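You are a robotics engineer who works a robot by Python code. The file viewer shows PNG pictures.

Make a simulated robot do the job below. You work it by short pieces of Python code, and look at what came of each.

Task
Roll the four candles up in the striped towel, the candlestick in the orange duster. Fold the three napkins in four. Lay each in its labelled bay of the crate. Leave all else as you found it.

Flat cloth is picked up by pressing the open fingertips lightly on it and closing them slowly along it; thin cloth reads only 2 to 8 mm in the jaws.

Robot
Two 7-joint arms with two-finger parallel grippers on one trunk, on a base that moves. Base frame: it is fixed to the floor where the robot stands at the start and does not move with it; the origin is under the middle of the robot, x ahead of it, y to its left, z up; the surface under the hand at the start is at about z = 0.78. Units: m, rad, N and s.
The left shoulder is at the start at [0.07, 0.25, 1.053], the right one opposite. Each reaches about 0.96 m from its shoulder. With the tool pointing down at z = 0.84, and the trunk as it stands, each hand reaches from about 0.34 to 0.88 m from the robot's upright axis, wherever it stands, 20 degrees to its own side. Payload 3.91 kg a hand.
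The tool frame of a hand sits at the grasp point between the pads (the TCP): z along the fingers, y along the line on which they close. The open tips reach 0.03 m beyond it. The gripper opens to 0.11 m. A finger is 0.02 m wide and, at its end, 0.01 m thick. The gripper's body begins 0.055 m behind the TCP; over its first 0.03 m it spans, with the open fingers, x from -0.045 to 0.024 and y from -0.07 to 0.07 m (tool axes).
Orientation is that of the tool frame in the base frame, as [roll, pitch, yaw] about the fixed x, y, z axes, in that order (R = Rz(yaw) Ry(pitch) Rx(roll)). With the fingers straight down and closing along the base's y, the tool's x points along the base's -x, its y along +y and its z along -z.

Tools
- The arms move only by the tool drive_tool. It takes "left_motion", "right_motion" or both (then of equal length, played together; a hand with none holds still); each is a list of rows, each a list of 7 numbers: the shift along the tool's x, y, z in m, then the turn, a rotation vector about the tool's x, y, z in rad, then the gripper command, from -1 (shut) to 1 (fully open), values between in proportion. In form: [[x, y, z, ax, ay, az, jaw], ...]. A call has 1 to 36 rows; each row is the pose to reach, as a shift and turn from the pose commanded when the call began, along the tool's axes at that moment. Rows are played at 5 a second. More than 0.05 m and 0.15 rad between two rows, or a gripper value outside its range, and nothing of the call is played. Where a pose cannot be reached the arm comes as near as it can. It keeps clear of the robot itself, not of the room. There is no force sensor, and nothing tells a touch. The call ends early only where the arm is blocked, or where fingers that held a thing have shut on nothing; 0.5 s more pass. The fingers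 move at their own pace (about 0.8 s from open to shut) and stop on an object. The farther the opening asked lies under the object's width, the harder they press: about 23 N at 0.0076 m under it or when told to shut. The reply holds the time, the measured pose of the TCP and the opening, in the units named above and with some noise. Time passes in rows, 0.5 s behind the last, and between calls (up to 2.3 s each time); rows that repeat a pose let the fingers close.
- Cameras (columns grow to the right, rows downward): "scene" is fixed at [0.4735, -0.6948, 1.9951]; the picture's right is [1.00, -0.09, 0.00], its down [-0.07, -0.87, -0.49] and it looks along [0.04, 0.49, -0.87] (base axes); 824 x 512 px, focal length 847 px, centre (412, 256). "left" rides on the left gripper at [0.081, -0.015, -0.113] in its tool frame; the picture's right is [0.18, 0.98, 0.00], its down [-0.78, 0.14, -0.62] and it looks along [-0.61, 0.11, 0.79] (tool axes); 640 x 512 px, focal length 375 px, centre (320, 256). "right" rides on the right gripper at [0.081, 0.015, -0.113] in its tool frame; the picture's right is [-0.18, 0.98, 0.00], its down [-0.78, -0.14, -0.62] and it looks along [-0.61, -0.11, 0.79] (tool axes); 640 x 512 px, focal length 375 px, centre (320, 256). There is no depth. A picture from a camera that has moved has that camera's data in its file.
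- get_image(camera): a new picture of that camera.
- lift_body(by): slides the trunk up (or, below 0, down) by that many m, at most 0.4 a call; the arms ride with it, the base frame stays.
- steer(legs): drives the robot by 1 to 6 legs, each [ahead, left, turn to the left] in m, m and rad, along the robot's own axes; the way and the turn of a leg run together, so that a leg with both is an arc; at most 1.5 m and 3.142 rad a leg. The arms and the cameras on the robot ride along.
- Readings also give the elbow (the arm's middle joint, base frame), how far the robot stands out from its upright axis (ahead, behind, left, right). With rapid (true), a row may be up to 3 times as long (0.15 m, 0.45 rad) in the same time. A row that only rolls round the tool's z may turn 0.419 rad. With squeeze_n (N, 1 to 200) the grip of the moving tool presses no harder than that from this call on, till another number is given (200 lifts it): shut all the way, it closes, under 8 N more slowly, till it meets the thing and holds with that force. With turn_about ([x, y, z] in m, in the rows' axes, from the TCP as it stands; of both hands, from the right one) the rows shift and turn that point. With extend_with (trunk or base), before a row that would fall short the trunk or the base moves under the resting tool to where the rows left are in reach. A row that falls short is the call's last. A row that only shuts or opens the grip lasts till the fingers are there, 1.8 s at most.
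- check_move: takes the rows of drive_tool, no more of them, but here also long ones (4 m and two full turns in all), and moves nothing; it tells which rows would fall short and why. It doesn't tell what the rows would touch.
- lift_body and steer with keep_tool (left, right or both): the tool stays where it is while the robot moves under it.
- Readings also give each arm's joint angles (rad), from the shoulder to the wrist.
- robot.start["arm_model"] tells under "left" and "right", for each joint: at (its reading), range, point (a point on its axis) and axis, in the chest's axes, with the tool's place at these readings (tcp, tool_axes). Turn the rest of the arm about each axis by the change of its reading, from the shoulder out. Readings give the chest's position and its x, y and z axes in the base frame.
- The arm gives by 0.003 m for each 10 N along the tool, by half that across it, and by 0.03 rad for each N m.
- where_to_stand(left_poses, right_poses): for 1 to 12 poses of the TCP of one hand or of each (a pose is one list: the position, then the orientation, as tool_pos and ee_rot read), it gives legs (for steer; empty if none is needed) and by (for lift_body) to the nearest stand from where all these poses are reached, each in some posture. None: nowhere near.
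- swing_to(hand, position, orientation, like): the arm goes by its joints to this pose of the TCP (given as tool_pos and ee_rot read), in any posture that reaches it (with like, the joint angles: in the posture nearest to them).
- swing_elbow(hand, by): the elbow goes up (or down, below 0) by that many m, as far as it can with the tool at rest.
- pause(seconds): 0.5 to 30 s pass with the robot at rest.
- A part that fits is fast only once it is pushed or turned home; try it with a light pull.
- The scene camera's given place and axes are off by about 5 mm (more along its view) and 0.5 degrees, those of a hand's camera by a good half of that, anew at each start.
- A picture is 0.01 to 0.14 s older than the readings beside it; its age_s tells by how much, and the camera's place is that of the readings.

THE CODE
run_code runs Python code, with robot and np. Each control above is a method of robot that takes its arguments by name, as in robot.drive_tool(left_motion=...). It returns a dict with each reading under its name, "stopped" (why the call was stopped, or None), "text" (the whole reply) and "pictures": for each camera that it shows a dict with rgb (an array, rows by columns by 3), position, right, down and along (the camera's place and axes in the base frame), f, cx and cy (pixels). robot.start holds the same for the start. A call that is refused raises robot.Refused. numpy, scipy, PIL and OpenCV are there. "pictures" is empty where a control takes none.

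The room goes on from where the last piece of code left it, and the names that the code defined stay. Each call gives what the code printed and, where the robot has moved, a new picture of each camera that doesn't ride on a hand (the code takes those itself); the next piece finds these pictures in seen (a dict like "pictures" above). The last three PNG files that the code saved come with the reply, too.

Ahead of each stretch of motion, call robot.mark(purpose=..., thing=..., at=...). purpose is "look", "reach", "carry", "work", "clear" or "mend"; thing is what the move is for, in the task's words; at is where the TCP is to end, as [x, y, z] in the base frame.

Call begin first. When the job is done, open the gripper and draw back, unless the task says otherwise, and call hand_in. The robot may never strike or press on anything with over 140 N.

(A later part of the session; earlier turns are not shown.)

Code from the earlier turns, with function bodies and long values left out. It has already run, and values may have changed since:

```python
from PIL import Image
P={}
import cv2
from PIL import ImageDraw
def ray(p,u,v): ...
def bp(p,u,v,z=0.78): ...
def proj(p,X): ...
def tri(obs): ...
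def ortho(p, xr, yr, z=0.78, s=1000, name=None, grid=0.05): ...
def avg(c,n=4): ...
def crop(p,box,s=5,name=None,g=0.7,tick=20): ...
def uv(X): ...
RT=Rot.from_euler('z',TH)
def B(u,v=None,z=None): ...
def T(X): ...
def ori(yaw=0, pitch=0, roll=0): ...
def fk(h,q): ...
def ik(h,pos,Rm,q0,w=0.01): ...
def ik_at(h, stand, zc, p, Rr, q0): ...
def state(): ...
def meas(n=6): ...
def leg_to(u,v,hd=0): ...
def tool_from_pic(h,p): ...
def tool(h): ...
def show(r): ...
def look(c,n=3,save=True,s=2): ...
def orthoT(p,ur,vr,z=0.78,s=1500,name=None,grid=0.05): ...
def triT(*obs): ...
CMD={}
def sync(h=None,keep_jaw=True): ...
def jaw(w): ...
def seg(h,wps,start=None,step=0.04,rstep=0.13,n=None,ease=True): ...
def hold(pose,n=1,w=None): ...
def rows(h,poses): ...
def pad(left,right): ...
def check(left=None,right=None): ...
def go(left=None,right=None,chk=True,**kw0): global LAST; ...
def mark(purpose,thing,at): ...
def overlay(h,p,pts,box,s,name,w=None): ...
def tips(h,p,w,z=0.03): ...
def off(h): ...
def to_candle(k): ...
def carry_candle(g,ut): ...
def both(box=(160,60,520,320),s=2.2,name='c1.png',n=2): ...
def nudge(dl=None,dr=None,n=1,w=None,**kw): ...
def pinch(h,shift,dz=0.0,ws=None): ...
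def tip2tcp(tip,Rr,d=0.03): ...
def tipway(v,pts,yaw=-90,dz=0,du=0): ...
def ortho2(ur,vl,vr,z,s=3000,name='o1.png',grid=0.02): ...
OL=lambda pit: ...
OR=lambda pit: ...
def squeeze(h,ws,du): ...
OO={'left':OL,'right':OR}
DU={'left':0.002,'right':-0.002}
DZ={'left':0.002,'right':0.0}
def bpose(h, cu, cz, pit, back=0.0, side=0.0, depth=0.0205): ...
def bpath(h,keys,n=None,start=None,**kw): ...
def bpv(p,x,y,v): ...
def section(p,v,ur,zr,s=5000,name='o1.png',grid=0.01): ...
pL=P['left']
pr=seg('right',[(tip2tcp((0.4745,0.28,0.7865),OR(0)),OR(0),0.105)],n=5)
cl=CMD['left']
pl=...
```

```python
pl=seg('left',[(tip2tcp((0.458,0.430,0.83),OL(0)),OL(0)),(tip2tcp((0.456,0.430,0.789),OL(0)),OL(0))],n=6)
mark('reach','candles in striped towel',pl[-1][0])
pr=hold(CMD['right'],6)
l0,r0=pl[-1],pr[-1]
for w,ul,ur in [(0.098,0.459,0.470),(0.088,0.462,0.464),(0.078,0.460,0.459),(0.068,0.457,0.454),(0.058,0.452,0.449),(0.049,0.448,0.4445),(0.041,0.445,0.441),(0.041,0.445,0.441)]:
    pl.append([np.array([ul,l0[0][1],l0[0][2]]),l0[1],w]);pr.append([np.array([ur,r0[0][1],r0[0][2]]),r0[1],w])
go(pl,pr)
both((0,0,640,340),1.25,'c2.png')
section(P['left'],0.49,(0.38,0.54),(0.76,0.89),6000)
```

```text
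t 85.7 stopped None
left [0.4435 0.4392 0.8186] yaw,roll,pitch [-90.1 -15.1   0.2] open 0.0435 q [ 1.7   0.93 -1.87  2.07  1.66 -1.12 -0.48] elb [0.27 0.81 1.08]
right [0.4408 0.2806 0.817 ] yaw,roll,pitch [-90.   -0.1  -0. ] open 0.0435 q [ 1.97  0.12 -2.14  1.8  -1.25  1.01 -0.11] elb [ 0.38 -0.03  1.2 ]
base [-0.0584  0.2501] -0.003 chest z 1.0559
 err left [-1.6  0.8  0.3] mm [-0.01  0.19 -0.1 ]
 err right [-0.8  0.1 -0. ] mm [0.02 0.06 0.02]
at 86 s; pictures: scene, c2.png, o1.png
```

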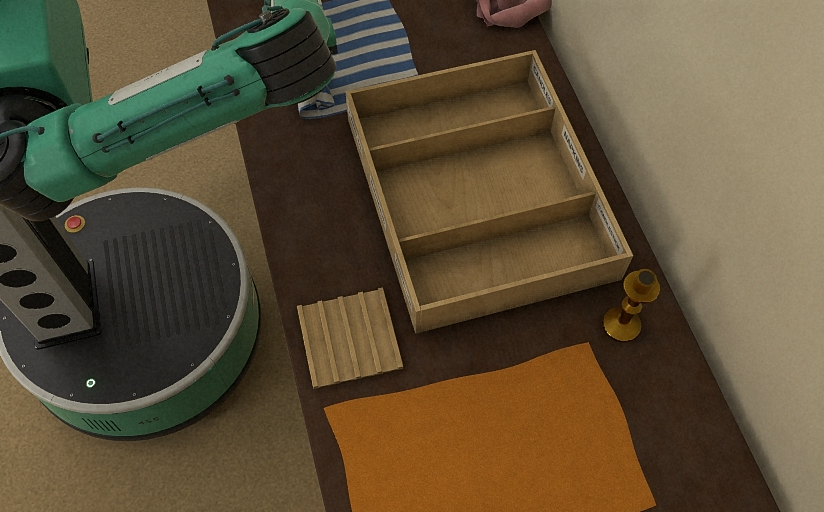

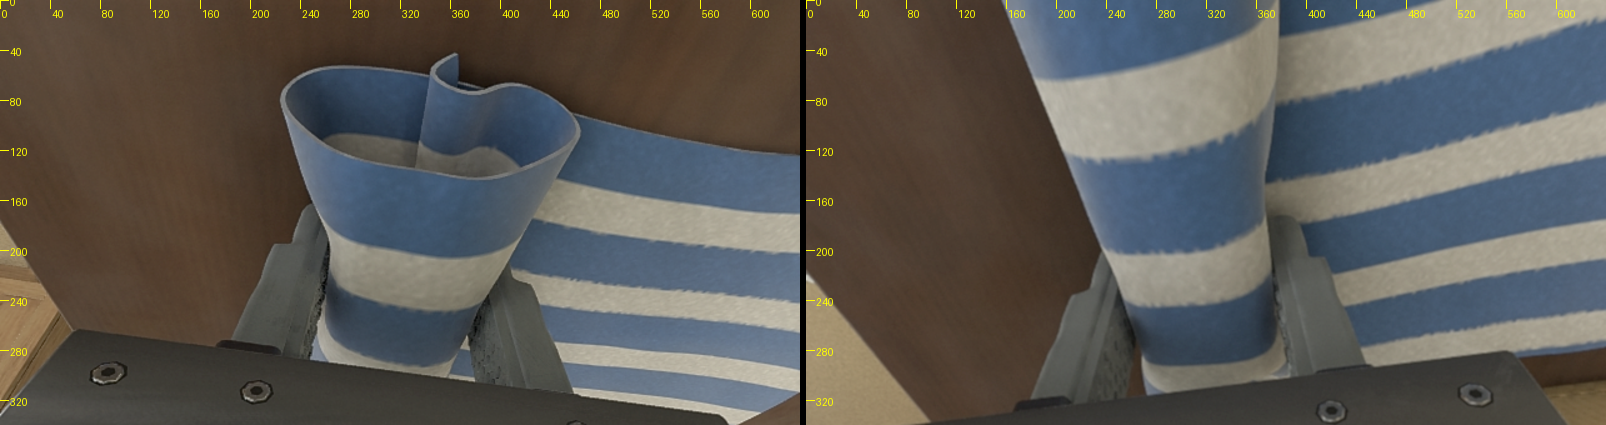

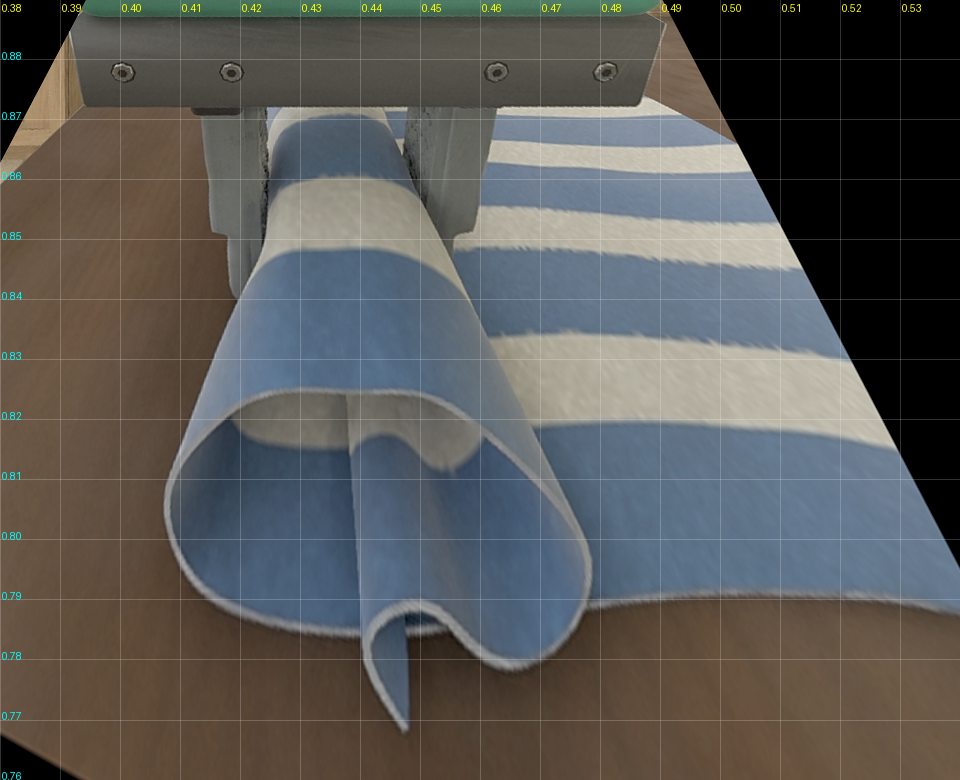

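```python
VV={'left':0.430,'right':0.28}
keys=[(0.443,0.8125,15),(0.444,0.818,30),(0.445,0.8215,47),(0.446,0.8235,65)]
pl=bpath('left',keys,11);pr=bpath('right',keys,11)
mark('work','candles in striped towel',pl[-1][0])
go(pl,pr)
both((0,0,640,340),1.25,'c1.png')
section(P['left'],0.49,(0.38,0.54),(0.76,0.89),6000)
```

```text
t 88.3 stopped None
left [0.455  0.4383 0.8302] yaw,roll,pitch [-90.1 -14.9  65. ] open 0.0432 q [ 1.51  0.62 -1.86  1.38  2.56 -1.87 -0.66] elb [0.35 0.71 1.03]
right [0.4526 0.2799 0.8279] yaw,roll,pitch [-89.9   0.1  64.9] open 0.0432 q [ 1.54  0.04 -1.95  1.06 -0.48  1.9  -0.6 ] elb [ 0.41 -0.    1.04]
base [-0.0584  0.2501] -0.003 chest z 1.0561
 err left [-0.9 -0.   0.3] mm [ 0.05 -0.07 -0.07]
 err right [-0.4 -0.3 -0. ] mm [ 0.18 -0.12  0.06]
at 88 s; pictures: scene, c1.png, o1.png
```

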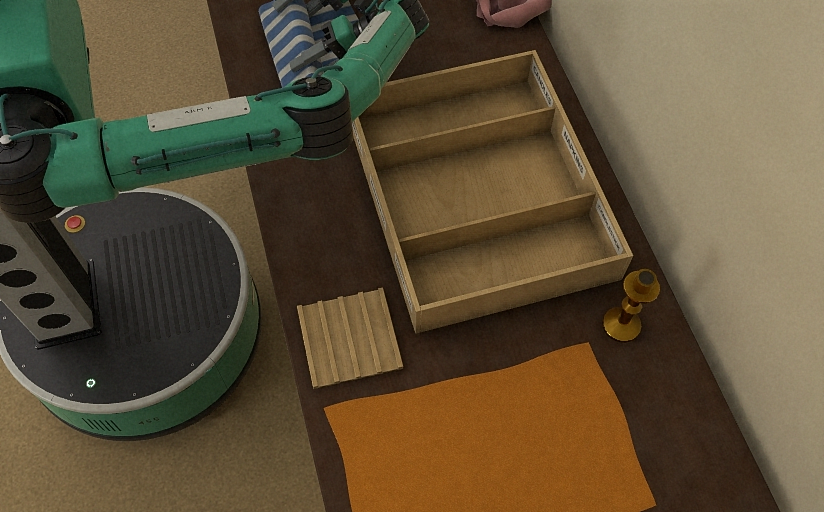

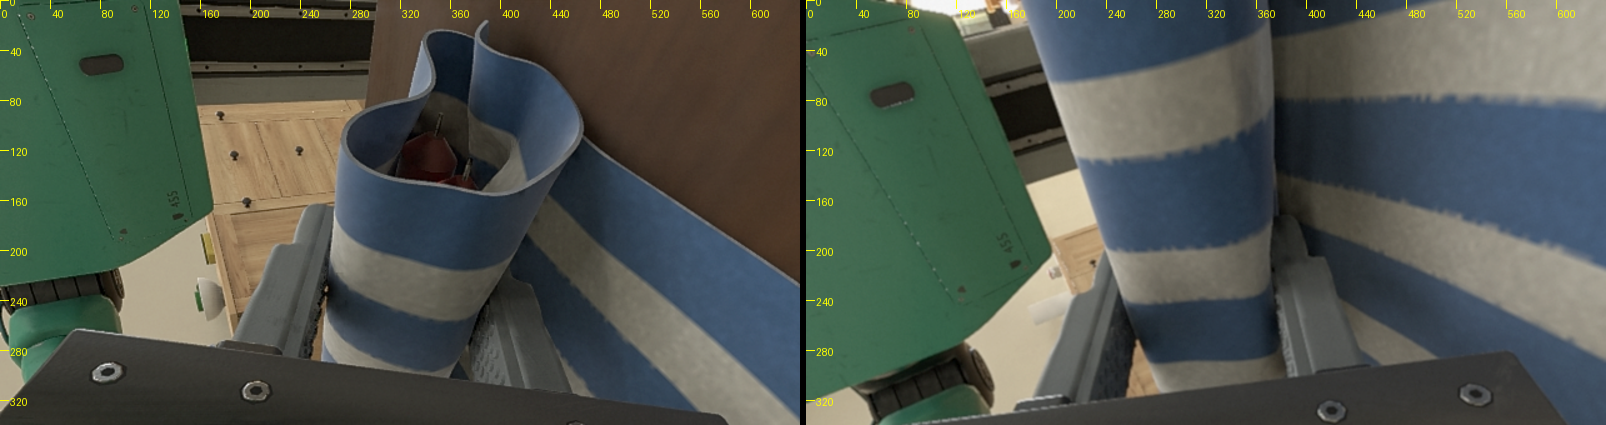

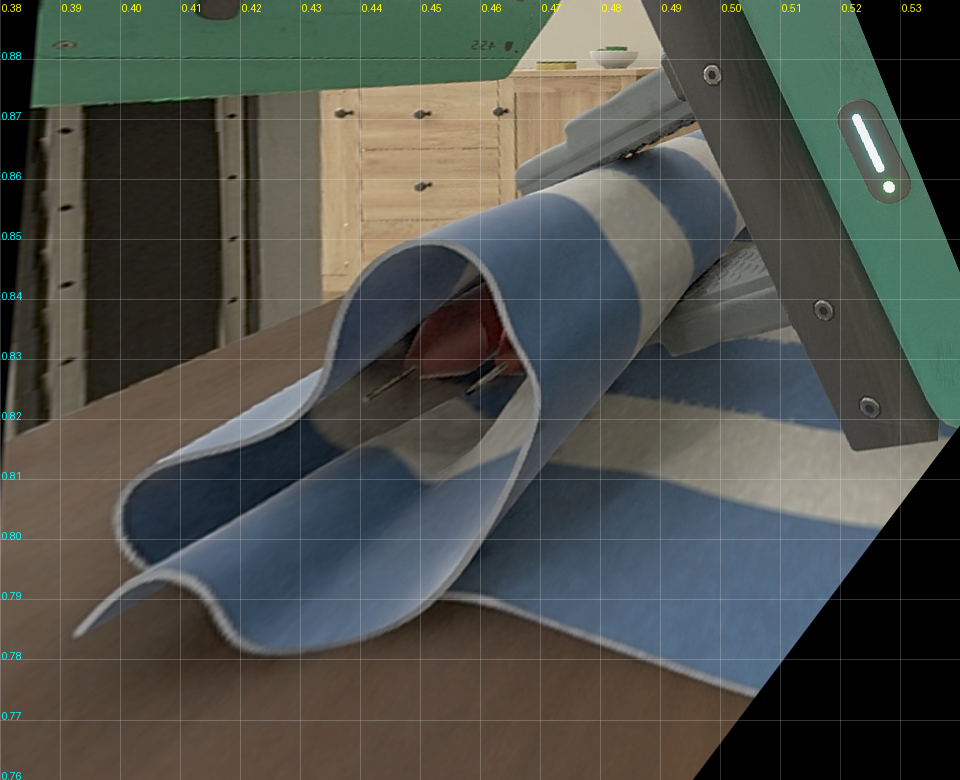

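```python
cr=CMD['right']
pr=seg('right',[(cr[0]+[0.002,0,0.004],None,0.05)],n=2,ease=False)
pr+=seg('right',[((0.51,0.28,0.84),OR(60),0.05),((0.505,0.28,0.882),OR(32),0.04),((0.43,0.28,0.885),OR(0),0.015)],start=pr[-1],step=0.028)
mark('reach','candles in striped towel',pr[-1][0])
go(right=pr)
both((0,0,640,340),1.25,'c2.png')
orthoT(P['right'],(0.36,0.64),(0.16,0.38),z=0.797,s=3500,name='o1.png',grid=0.02)
```

```text
t 91.7 stopped None
left [0.4552 0.4384 0.8296] yaw,roll,pitch [-89.9 -14.9  64.9] open 0.0429 q [ 1.51  0.62 -1.86  1.38  2.56 -1.87 -0.66] elb [0.35 0.71 1.03]
right [0.4308 0.2809 0.8847] yaw,roll,pitch [-89.9  -0.    0. ] open 0.0151 q [ 2.09  0.15 -2.08  1.83 -1.13  1.07 -0.14] elb [ 0.36 -0.04  1.24]
base [-0.0584  0.2501] -0.003 chest z 1.0562
 err left [-0.8  0.  -0.1] mm [ 0.15 -0.1  -0.04]
 err right [ 0.1  0.4 -1. ] mm [0.03 0.09 0.16]
at 92 s; pictures: scene, c2.png, o1.png
```

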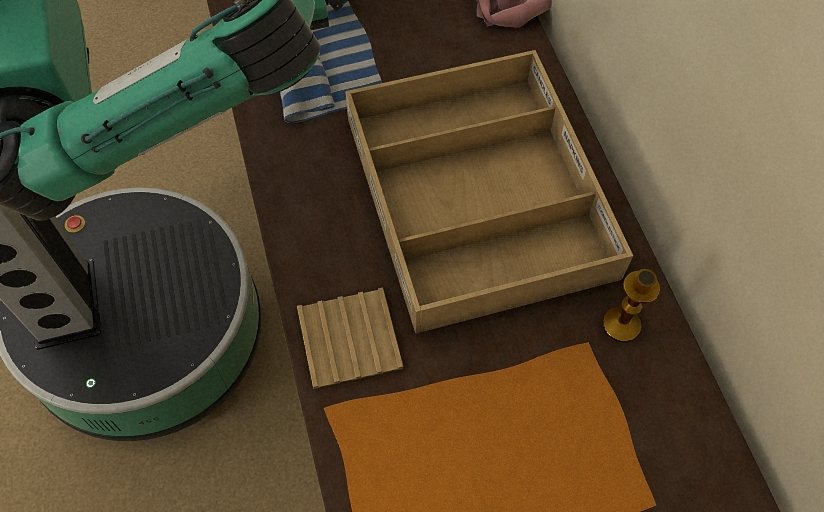

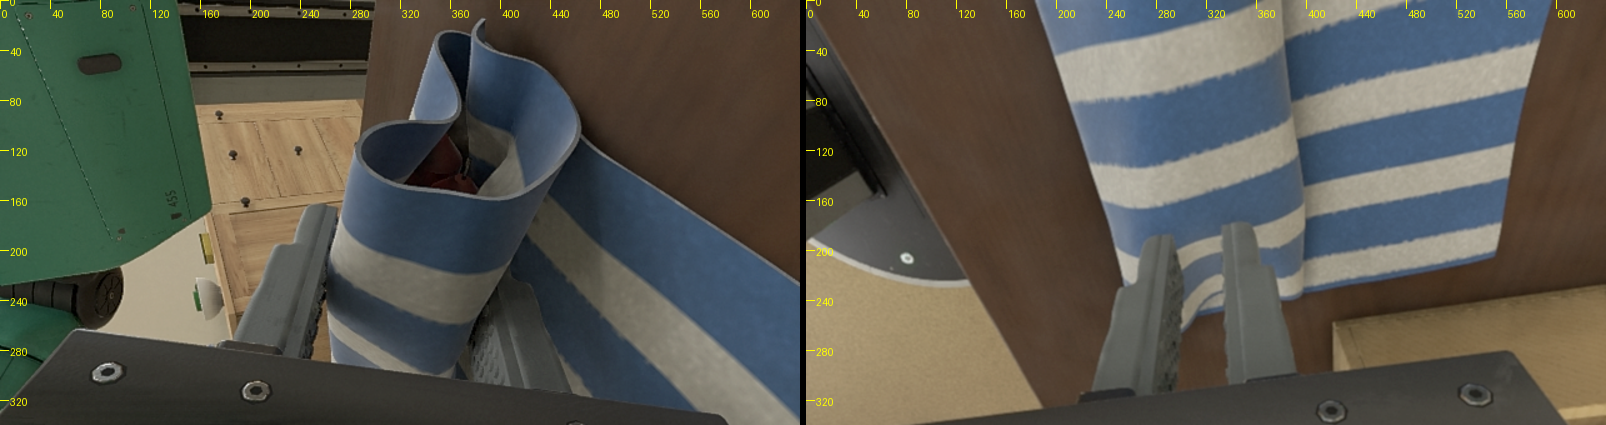

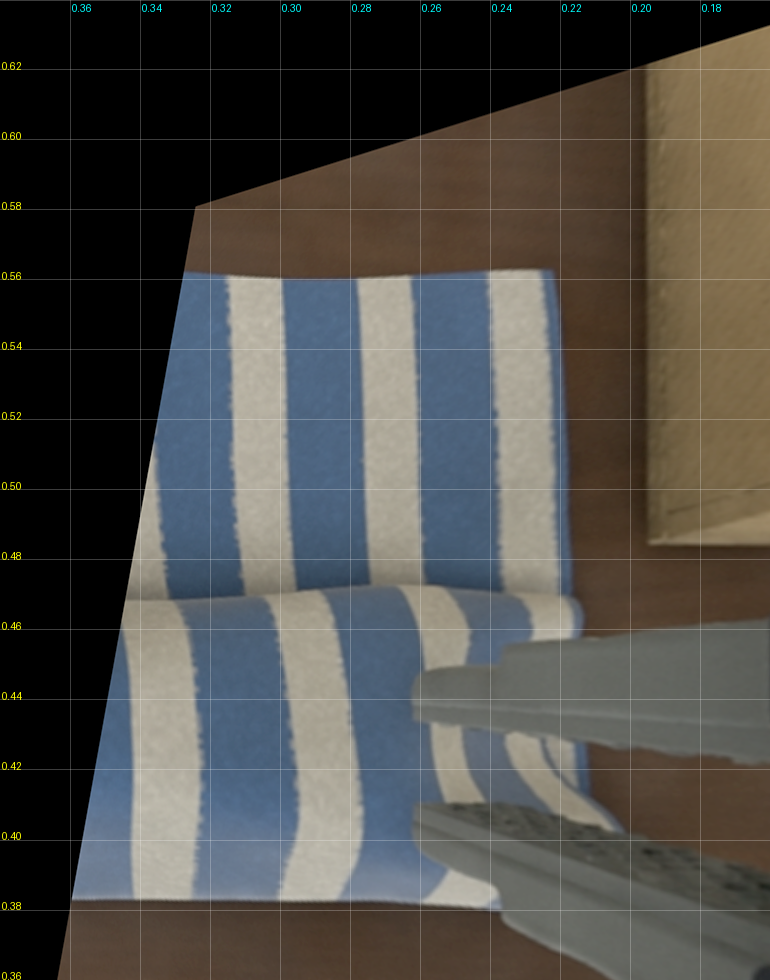

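```python
pr=seg('right',[(tip2tcp((0.402,0.285,0.825),OR(0)),OR(0),0.0),(tip2tcp((0.401,0.285,0.804),OR(0)),OR(0),0.0)],n=5)
cl=CMD['left']
pl=hold(cl,4)+seg('left',[(cl[0]+[0.002,0,0.004],None,0.05)],n=2,ease=False)
pl+=seg('left',[((0.515,0.438,0.842),OL(60),0.05),((0.505,0.438,0.882),OL(32),0.035),((0.41,0.438,0.87),OL(0),0.0)],start=pl[-1],step=0.028)
mark('reach','candles in striped towel',pl[-1][0])
go(pl,pr)
both((0,0,640,340),1.25,'c2.png')
ortho2((0.34,0.62),(0.32,0.54),(0.16,0.38),0.797,3500)
```

```text
t 95.9 stopped None
left [0.4097 0.4393 0.8711] yaw,roll,pitch [-90.2 -15.2  -0. ] open 0.0 q [ 1.82  0.98 -1.86  2.18  1.74 -1.18 -0.42] elb [0.25 0.82 1.11]
right [0.4014 0.2858 0.8341] yaw,roll,pitch [-89.9  -0.1   0.2] open 0.0 q [ 2.05  0.1  -2.14  1.9  -1.21  0.97 -0.03] elb [ 0.37 -0.02  1.23]
base [-0.0584  0.2501] -0.003 chest z 1.056
 err left [-0.5  0.5  1. ] mm [-0.09 -0.04 -0.21]
 err right [-0.3  0.4 -0.3] mm [-0.05  0.24  0.14]
at 96 s; pictures: scene, c2.png, o1.png
```

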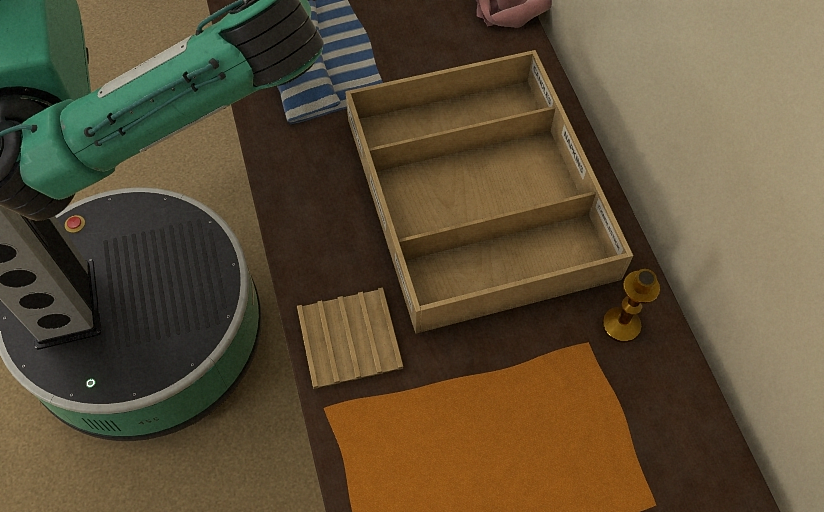

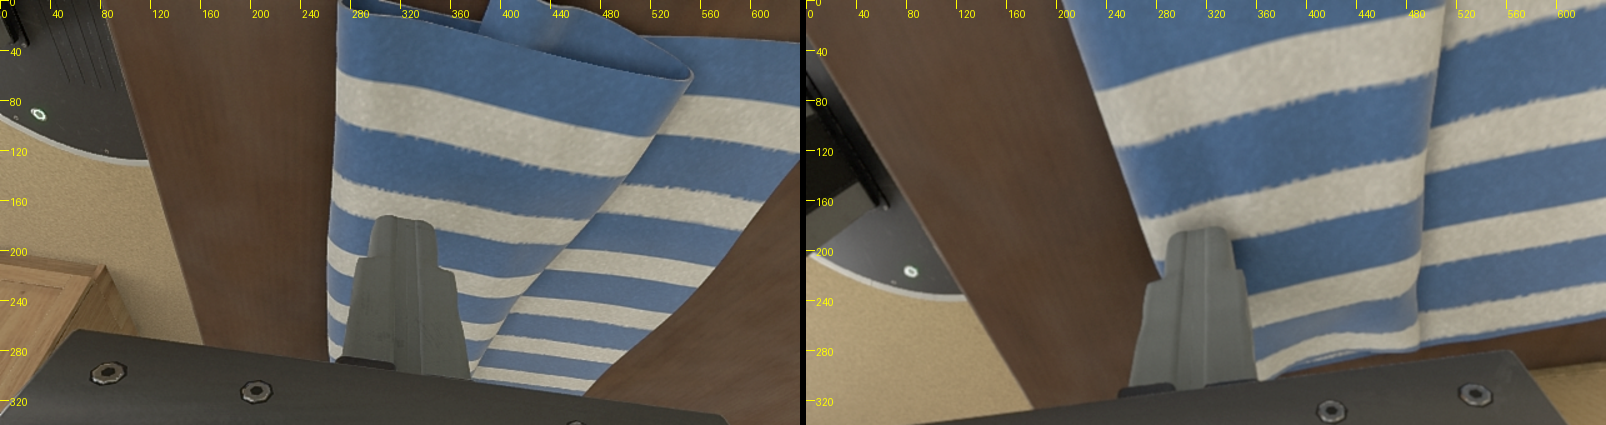

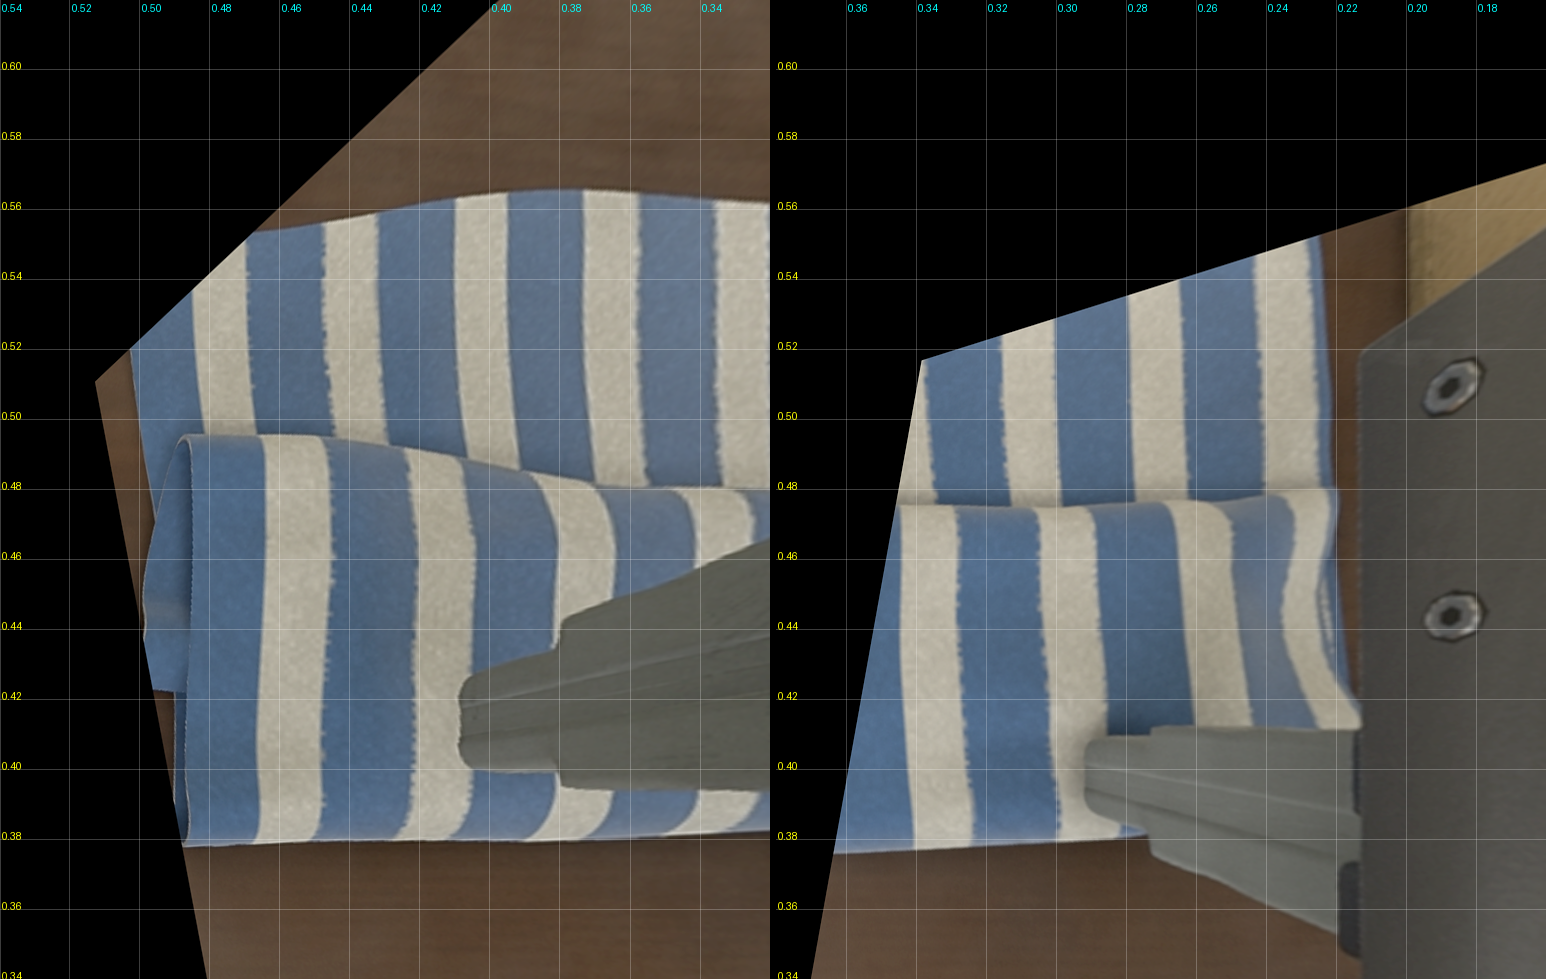

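```python
def fpose(h,u,z,pit,w,which=1):
    # place inner corner of the front (which=1) or rear (-1) fingertip at (u,z)
    a=np.radians(pit);yt=np.array([np.cos(a),0,-np.sin(a)])
    tip=np.array([u+DU[h],VV[h],z+DZ[h]])-yt*which*w/2
    return (tip2tcp(tip,OO[h](pit)),OO[h](pit),w)
VV={'left':0.426,'right':0.278}
pr=seg('right',[(CMD['right'][0]+[0.004,0,0.015],None,0.01),fpose('right',0.488,0.825,2,0.11),fpose('right',0.486,0.7865,0,0.11)],n=11)
pl=seg('left',[fpose('left',0.503,0.825,12,0.11),fpose('left',0.503,0.79,16,0.11),fpose('left',0.486,0.7885,13,0.11),fpose('left',0.481,0.787,0,0.11)],n=14)
mark('reach','candles in striped towel',pl[-1][0])
go(pl,pr)
both((0,0,640,340),1.25,'c1.png')
```

```text
t 99.0 stopped None
left [0.4269 0.4345 0.8192] yaw,roll,pitch [-90.4 -15.2   0.3] open 0.1099 q [ 1.72  0.93 -1.9   2.12  1.65 -1.1  -0.44] elb [0.27 0.81 1.09]
right [0.4291 0.2783 0.8169] yaw,roll,pitch [-89.9  -0.1   0.2] open 0.1099 q [ 2.    0.11 -2.16  1.83 -1.24  0.98 -0.09] elb [ 0.38 -0.03  1.21]
base [-0.0584  0.2501] -0.003 chest z 1.0569
 err left [-1.2 -0.1  0.8] mm [-0.14  0.16 -0.34]
 err right [-0.7  0.  -0.3] mm [0.01 0.23 0.15]
at 99 s; pictures: scene, c1.png
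```

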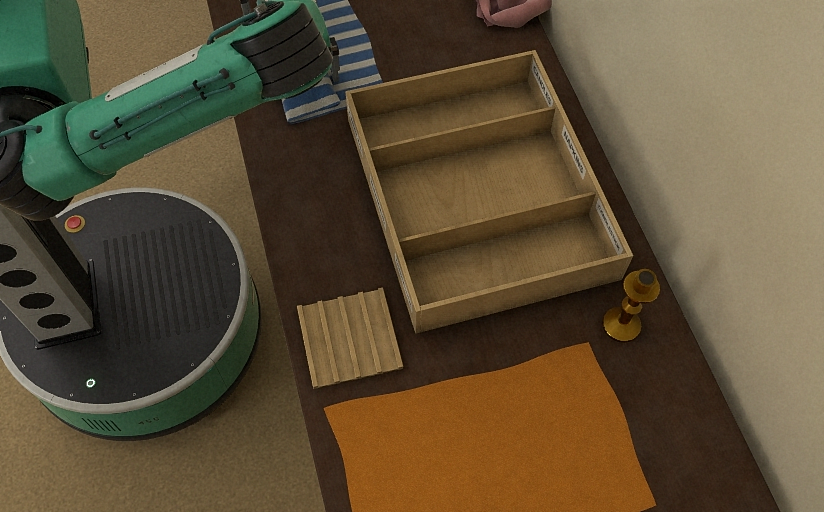

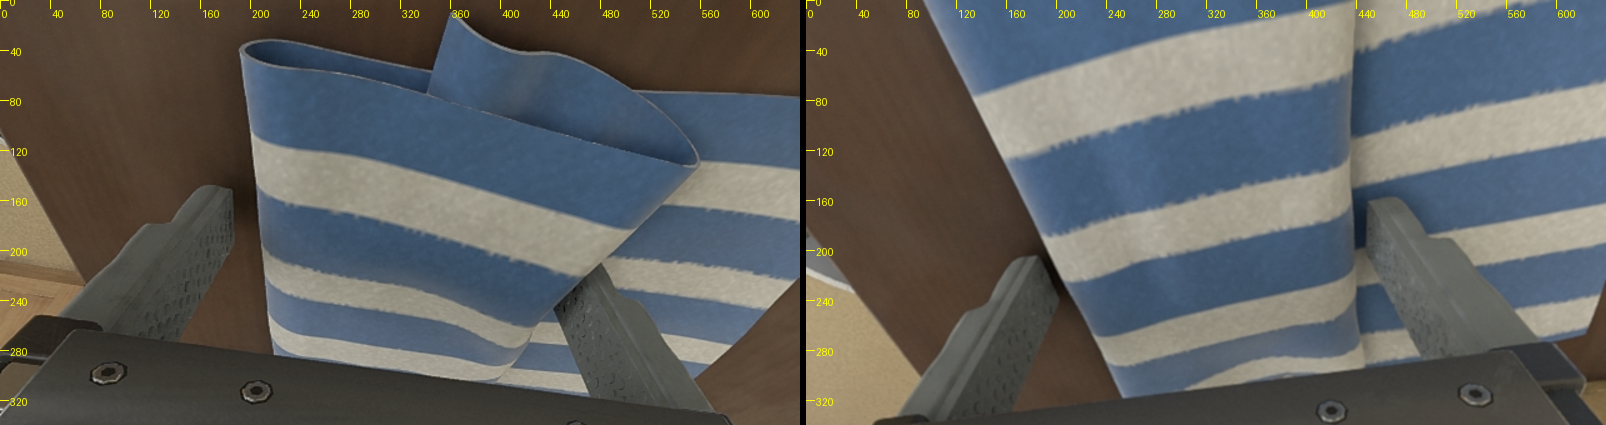

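```python
def bunch(rear,wf,w0=0.11,dz=0):
    out={}
    for h in ['left','right']:
        p0,R_,_=CMD[h];r0=p0[0]-w0/2;ps=[]
        ws=list(np.linspace(w0,wf,int(np.ceil((w0-wf)/0.0105))+1)[1:])+[wf]
        for i,w in enumerate(ws):
            f=min(1,(i+1)/2);ps.append([np.array([r0+(rear+DU[h]-r0)*f+w/2,p0[1],p0[2]+dz]),R_,w])
        out[h]=ps
    return out['left'],out['right']
pl,pr=bunch(0.382,0.041)
mark('work','candles in striped towel',pl[-1][0])
go(pl,pr)
both((0,0,640,340),1.25,'c1.png')
section(P['left'],0.49,(0.34,0.50),(0.76,0.89),6000)
```

```text
t 101.6 stopped None
left [0.4037 0.4346 0.8193] yaw,roll,pitch [-90.4 -15.    0.3] open 0.0438 q [ 1.73  0.96 -1.92  2.18  1.62 -1.1  -0.39] elb [0.26 0.81 1.09]
right [0.4003 0.2783 0.8168] yaw,roll,pitch [-90.1  -0.1  -0.1] open 0.0449 q [ 2.02  0.1  -2.16  1.91 -1.27  0.95  0.  ] elb [ 0.38 -0.03  1.22]
base [-0.0584  0.2501] -0.003 chest z 1.0585
 err left [-0.9  0.1  1.1] mm [ 0.07  0.22 -0.38]
 err right [-0.9 -0.1  0. ] mm [-0.04 -0.1  -0.05]
at 102 s; pictures: scene, c1.png, o1.png
```

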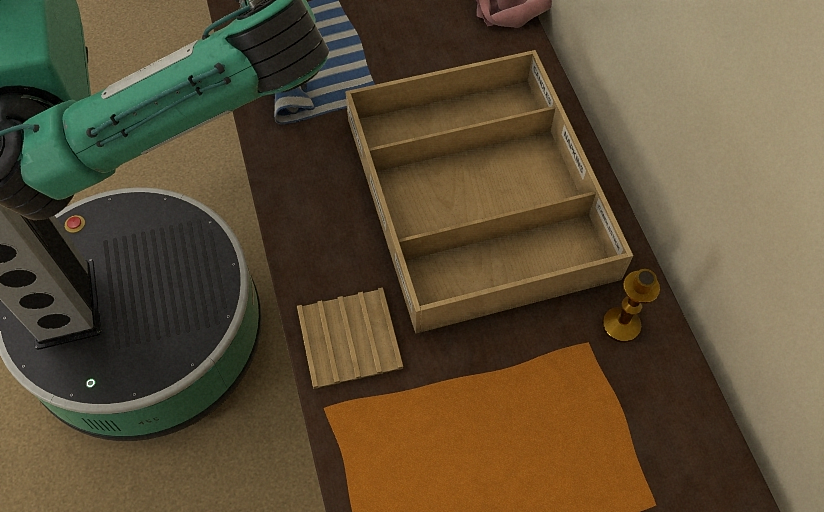

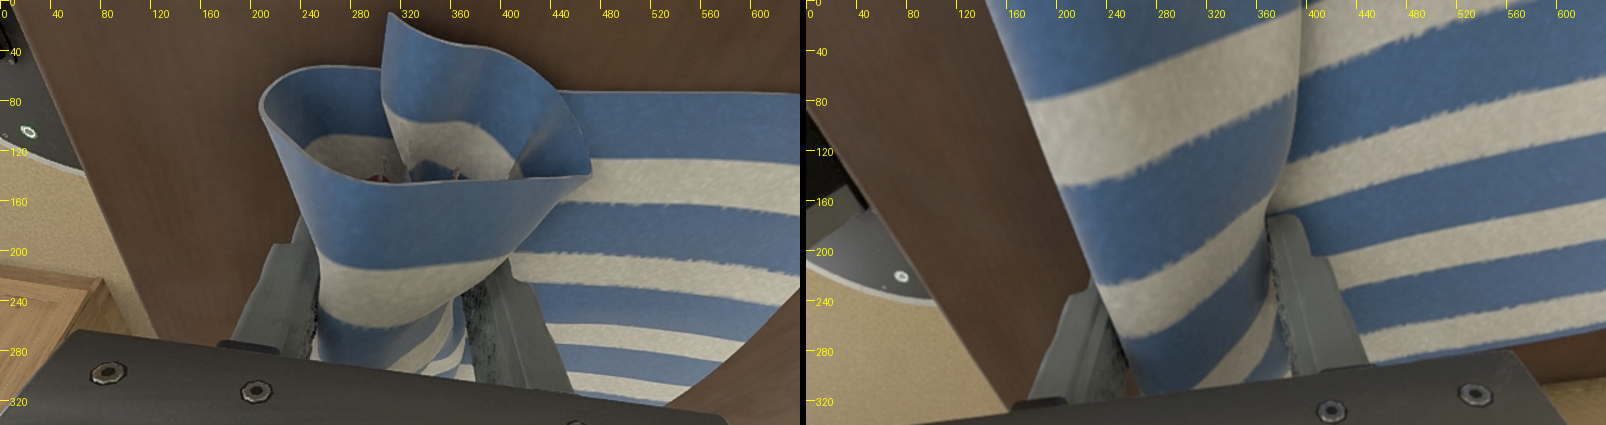

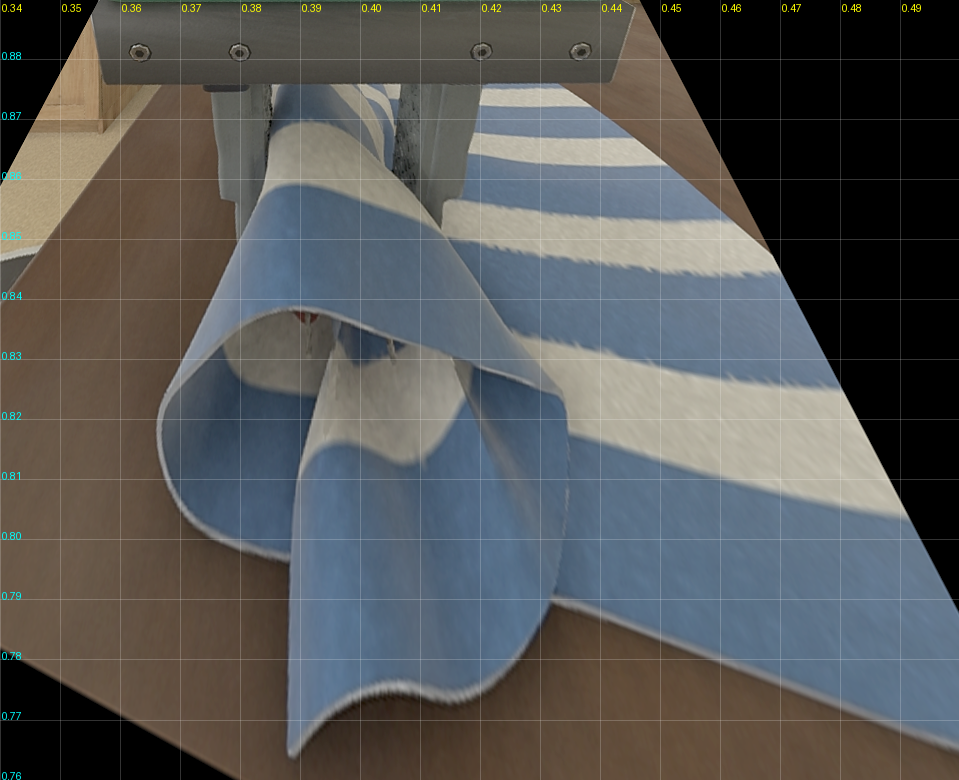

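```python
def ppose(h,up,pit,w,press=0.001):
    a=np.radians(pit);yt=np.array([np.cos(a),0,-np.sin(a)])
    z0=0.782 if h=='right' else 0.7833+0.0026*np.cos(a)
    z=z0-press-0.0012*np.sin(2*a)
    tip=np.array([up+DU[h],VV[h],z])-yt*(w/2+0.0105)
    return (tip2tcp(tip,OO[h](pit)),OO[h](pit))
def pivot(up,w,pits=(6,18,32,46,60),n=10):
    return [seg(h,[ppose(h,up,p_,w) for p_ in pits],n=n) for h in ['left','right']]
pl,pr=pivot(0.435,0.0445)
mark('work','candles in striped towel',pl[-1][0])
go(pl,pr)
both((0,0,640,340),1.25,'c1.png')
section(P['left'],0.495,(0.36,0.52),(0.76,0.89),6000)
```

```text
t 104.0 stopped None
left [0.4458 0.4348 0.8264] yaw,roll,pitch [-90.4 -15.   60.3] open 0.0418 q [ 1.55  0.64 -1.9   1.45  2.53 -1.78 -0.68] elb [0.35 0.72 1.04]
right [0.4435 0.2784 0.8249] yaw,roll,pitch [-89.9   0.3  59.8] open 0.0412 q [ 1.59  0.07 -1.99  1.16 -0.51  1.79 -0.61] elb [ 0.41 -0.01  1.06]
base [-0.0584  0.2501] -0.003 chest z 1.0566
 err left [0.  0.2 0.4] mm [-0.2   0.12 -0.07]
 err right [ 0.4 -0.2  1.3] mm [ 0.37 -0.16 -0.11]
at 106 s; pictures: scene, c1.png, o1.png
```

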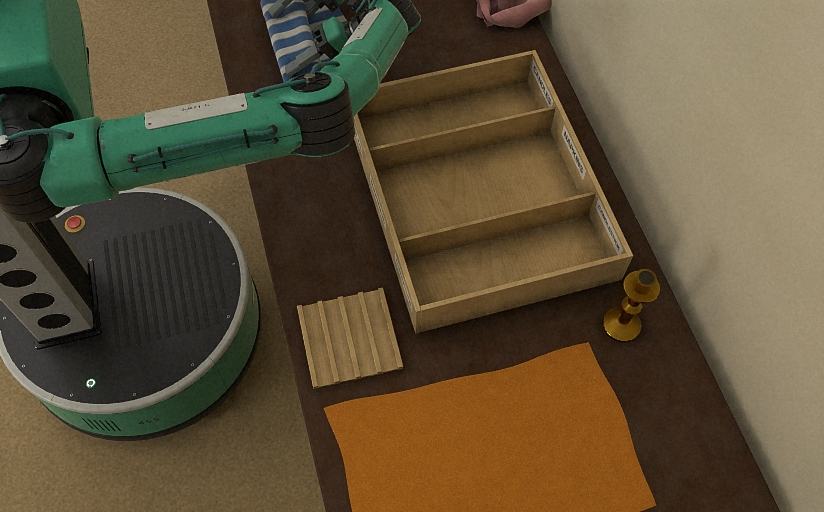

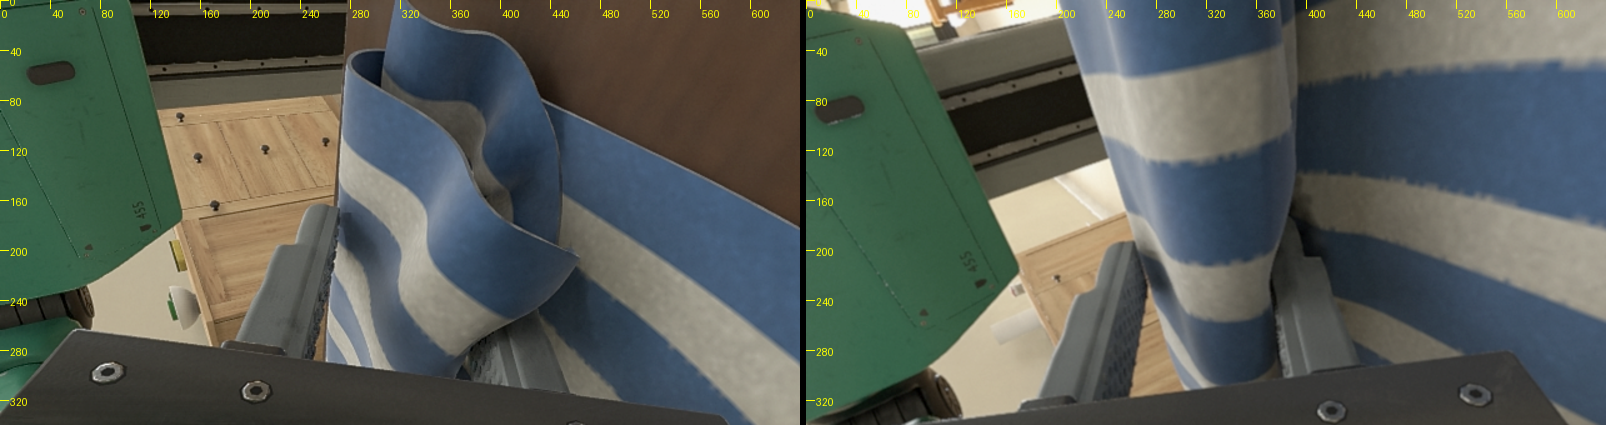

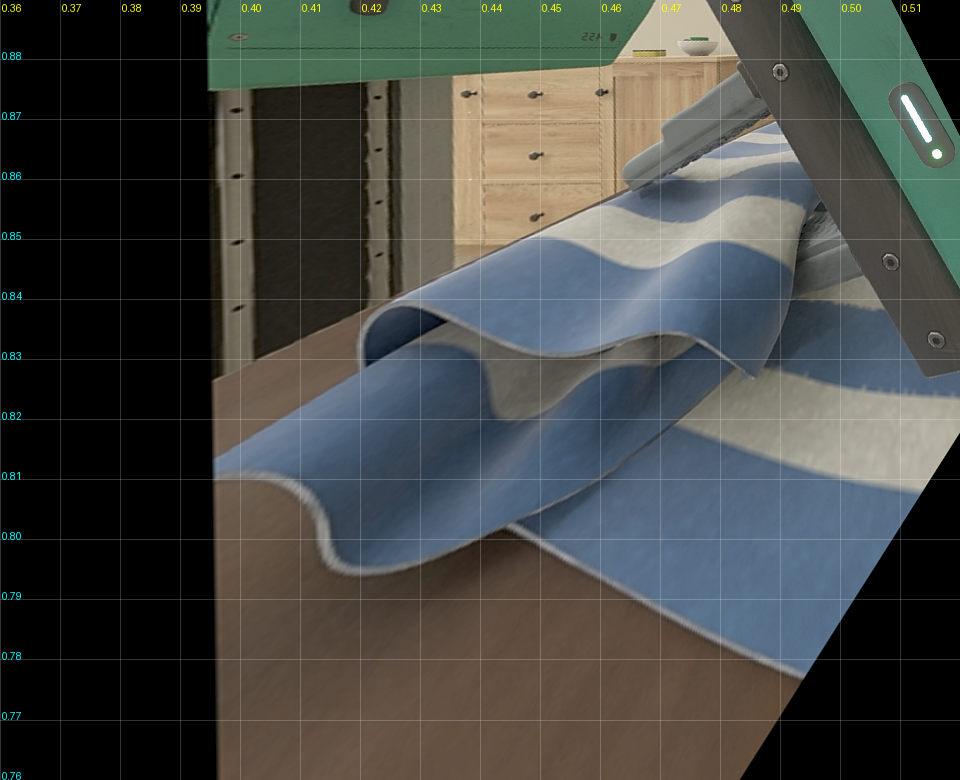

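```python
cl,cr=CMD['left'],CMD['right']
pl=seg('left',[(cl[0]+[0.002,0,0.005],None,0.048),((0.505,0.434,0.842),OL(56),0.048),((0.50,0.434,0.875),OL(30),0.03),((0.425,0.434,0.872),OL(0),0.0)],n=14)
pr=seg('right',[(cr[0]+[0.002,0,0.005],None,0.048),((0.502,0.278,0.840),OR(56),0.048),((0.497,0.278,0.875),OR(30),0.03),((0.42,0.278,0.872),OR(0),0.0)],n=14)
mark('reach','candles in striped towel',pl[-1][0])
go(pl,pr)
both((0,0,640,340),1.25,'c2.png')
ortho2((0.34,0.62),(0.32,0.54),(0.16,0.38),0.797,3500)
crop(look('scene',3,False),(240,0,420,135),6,'c1.png')
```

```text
t 109.4 stopped None
left [0.4247 0.435  0.8719] yaw,roll,pitch [-90.4 -15.2   0.2] open 0.0 q [ 1.84  0.94 -1.89  2.13  1.77 -1.16 -0.45] elb [0.26 0.81 1.12]
right [0.4199 0.278  0.8721] yaw,roll,pitch [-90.    0.2   0.2] open 0.0009 q [ 2.09  0.14 -2.11  1.87 -1.14  1.03 -0.12] elb [ 0.36 -0.04  1.25]
base [-0.0584  0.2501] -0.003 chest z 1.0562
 err left [-0.3  0.5 -0.1] mm [-0.1   0.15 -0.32]
 err right [-0.6 -0.6 -0.4] mm [0.27 0.25 0.02]
at 109 s; pictures: scene, c2.png, o1.png, c1.png
```

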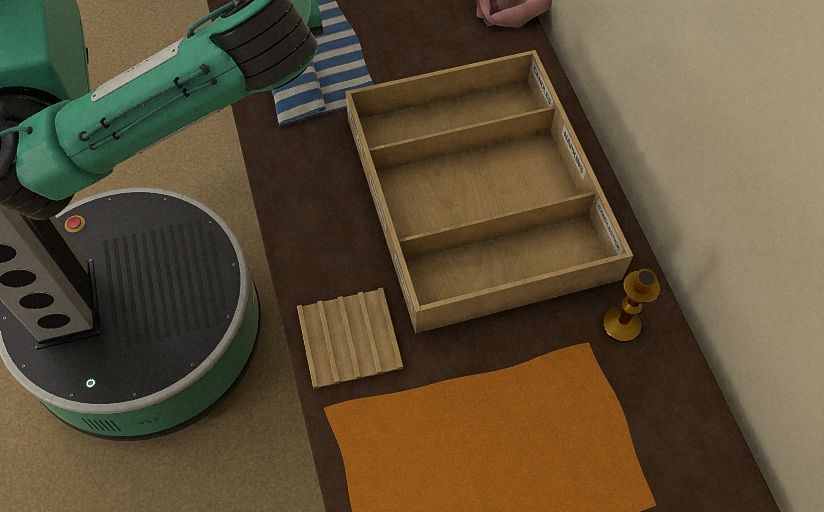

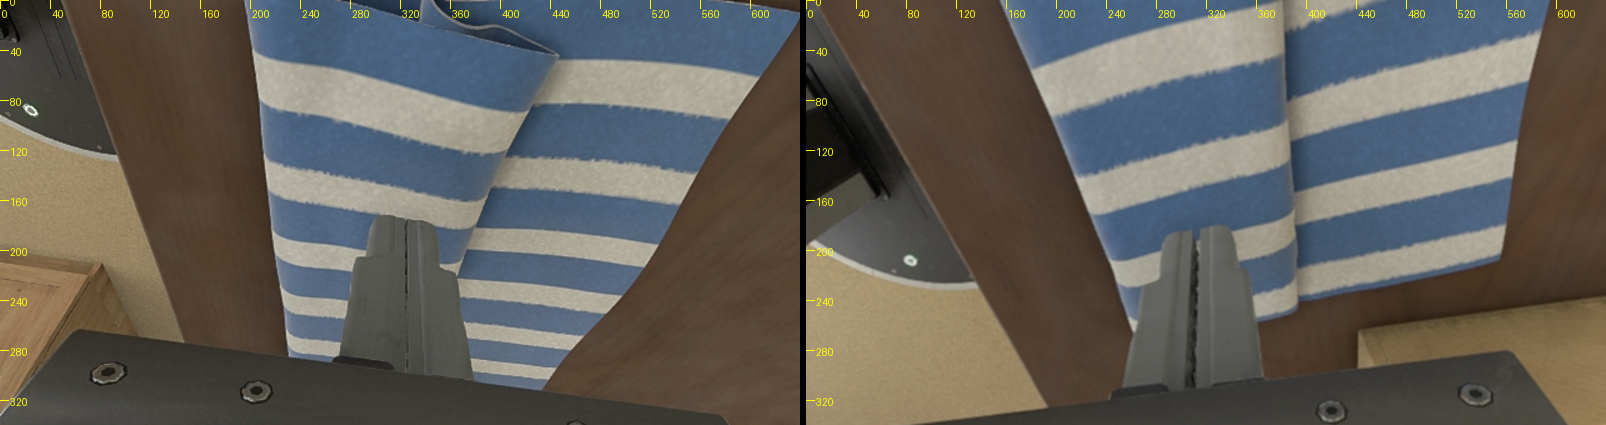

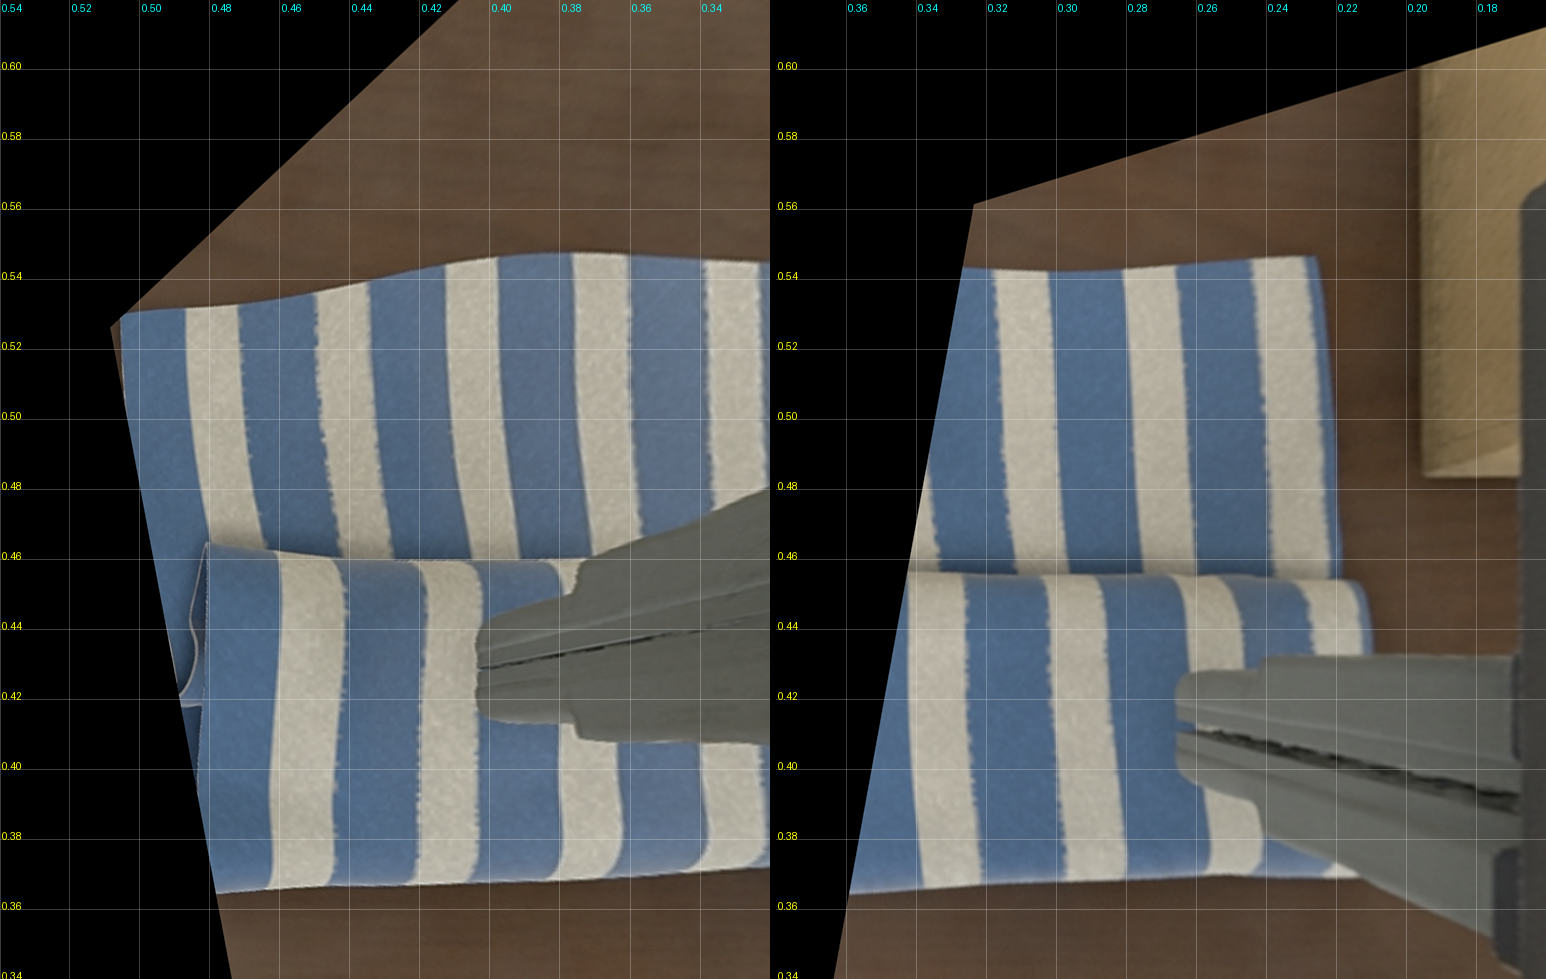

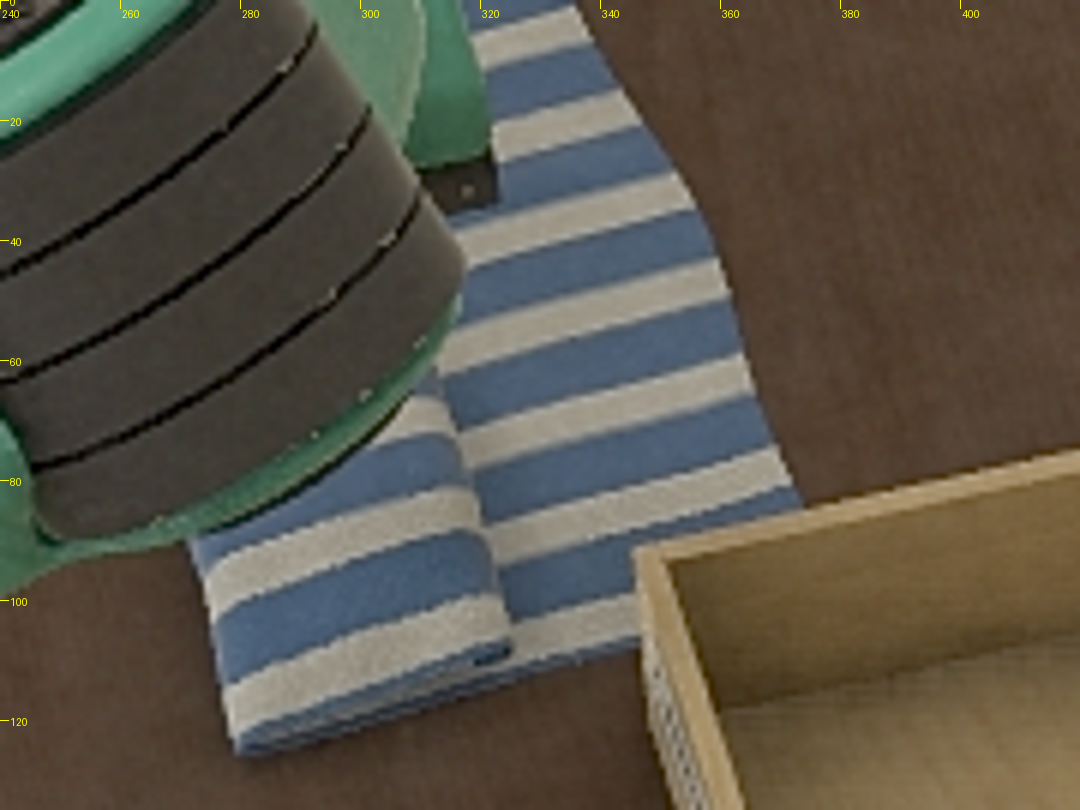

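```python
VV={'left':0.424,'right':0.28}
def top(h,u,z,pit=0):
    return (tip2tcp((u+DU[h],VV[h],z+(0.0038 if h=='left' else 0)),OO[h](pit)),OO[h](pit),0.0)
pl,pr=[seg(h,[top(h,0.383,0.82),top(h,0.382,0.8015)],n=6) for h in ['left','right']]
mark('work','candles in striped towel',pl[-1][0])
go(pl,pr)
both((0,0,640,340),1.25,'c2.png')
```

```text
t 111.1 stopped None
left [0.3829 0.4326 0.836 ] yaw,roll,pitch [-90.4 -15.2   0.3] open 0.0 q [ 1.78  0.98 -1.92  2.25  1.64 -1.11 -0.35] elb [0.25 0.82 1.1 ]
right [0.3797 0.281  0.8332] yaw,roll,pitch [-90.1   0.1   0.1] open 0.0009 q [ 2.07  0.1  -2.15  1.96 -1.23  0.94  0.04] elb [ 0.37 -0.02  1.24]
base [-0.0584  0.2501] -0.003 chest z 1.0561
 err left [-1.2  0.4  1.5] mm [-0.14  0.16 -0.35]
 err right [-1.1  0.3  1.3] mm [ 0.22  0.09 -0.01]
at 111 s; pictures: scene, c2.png
```

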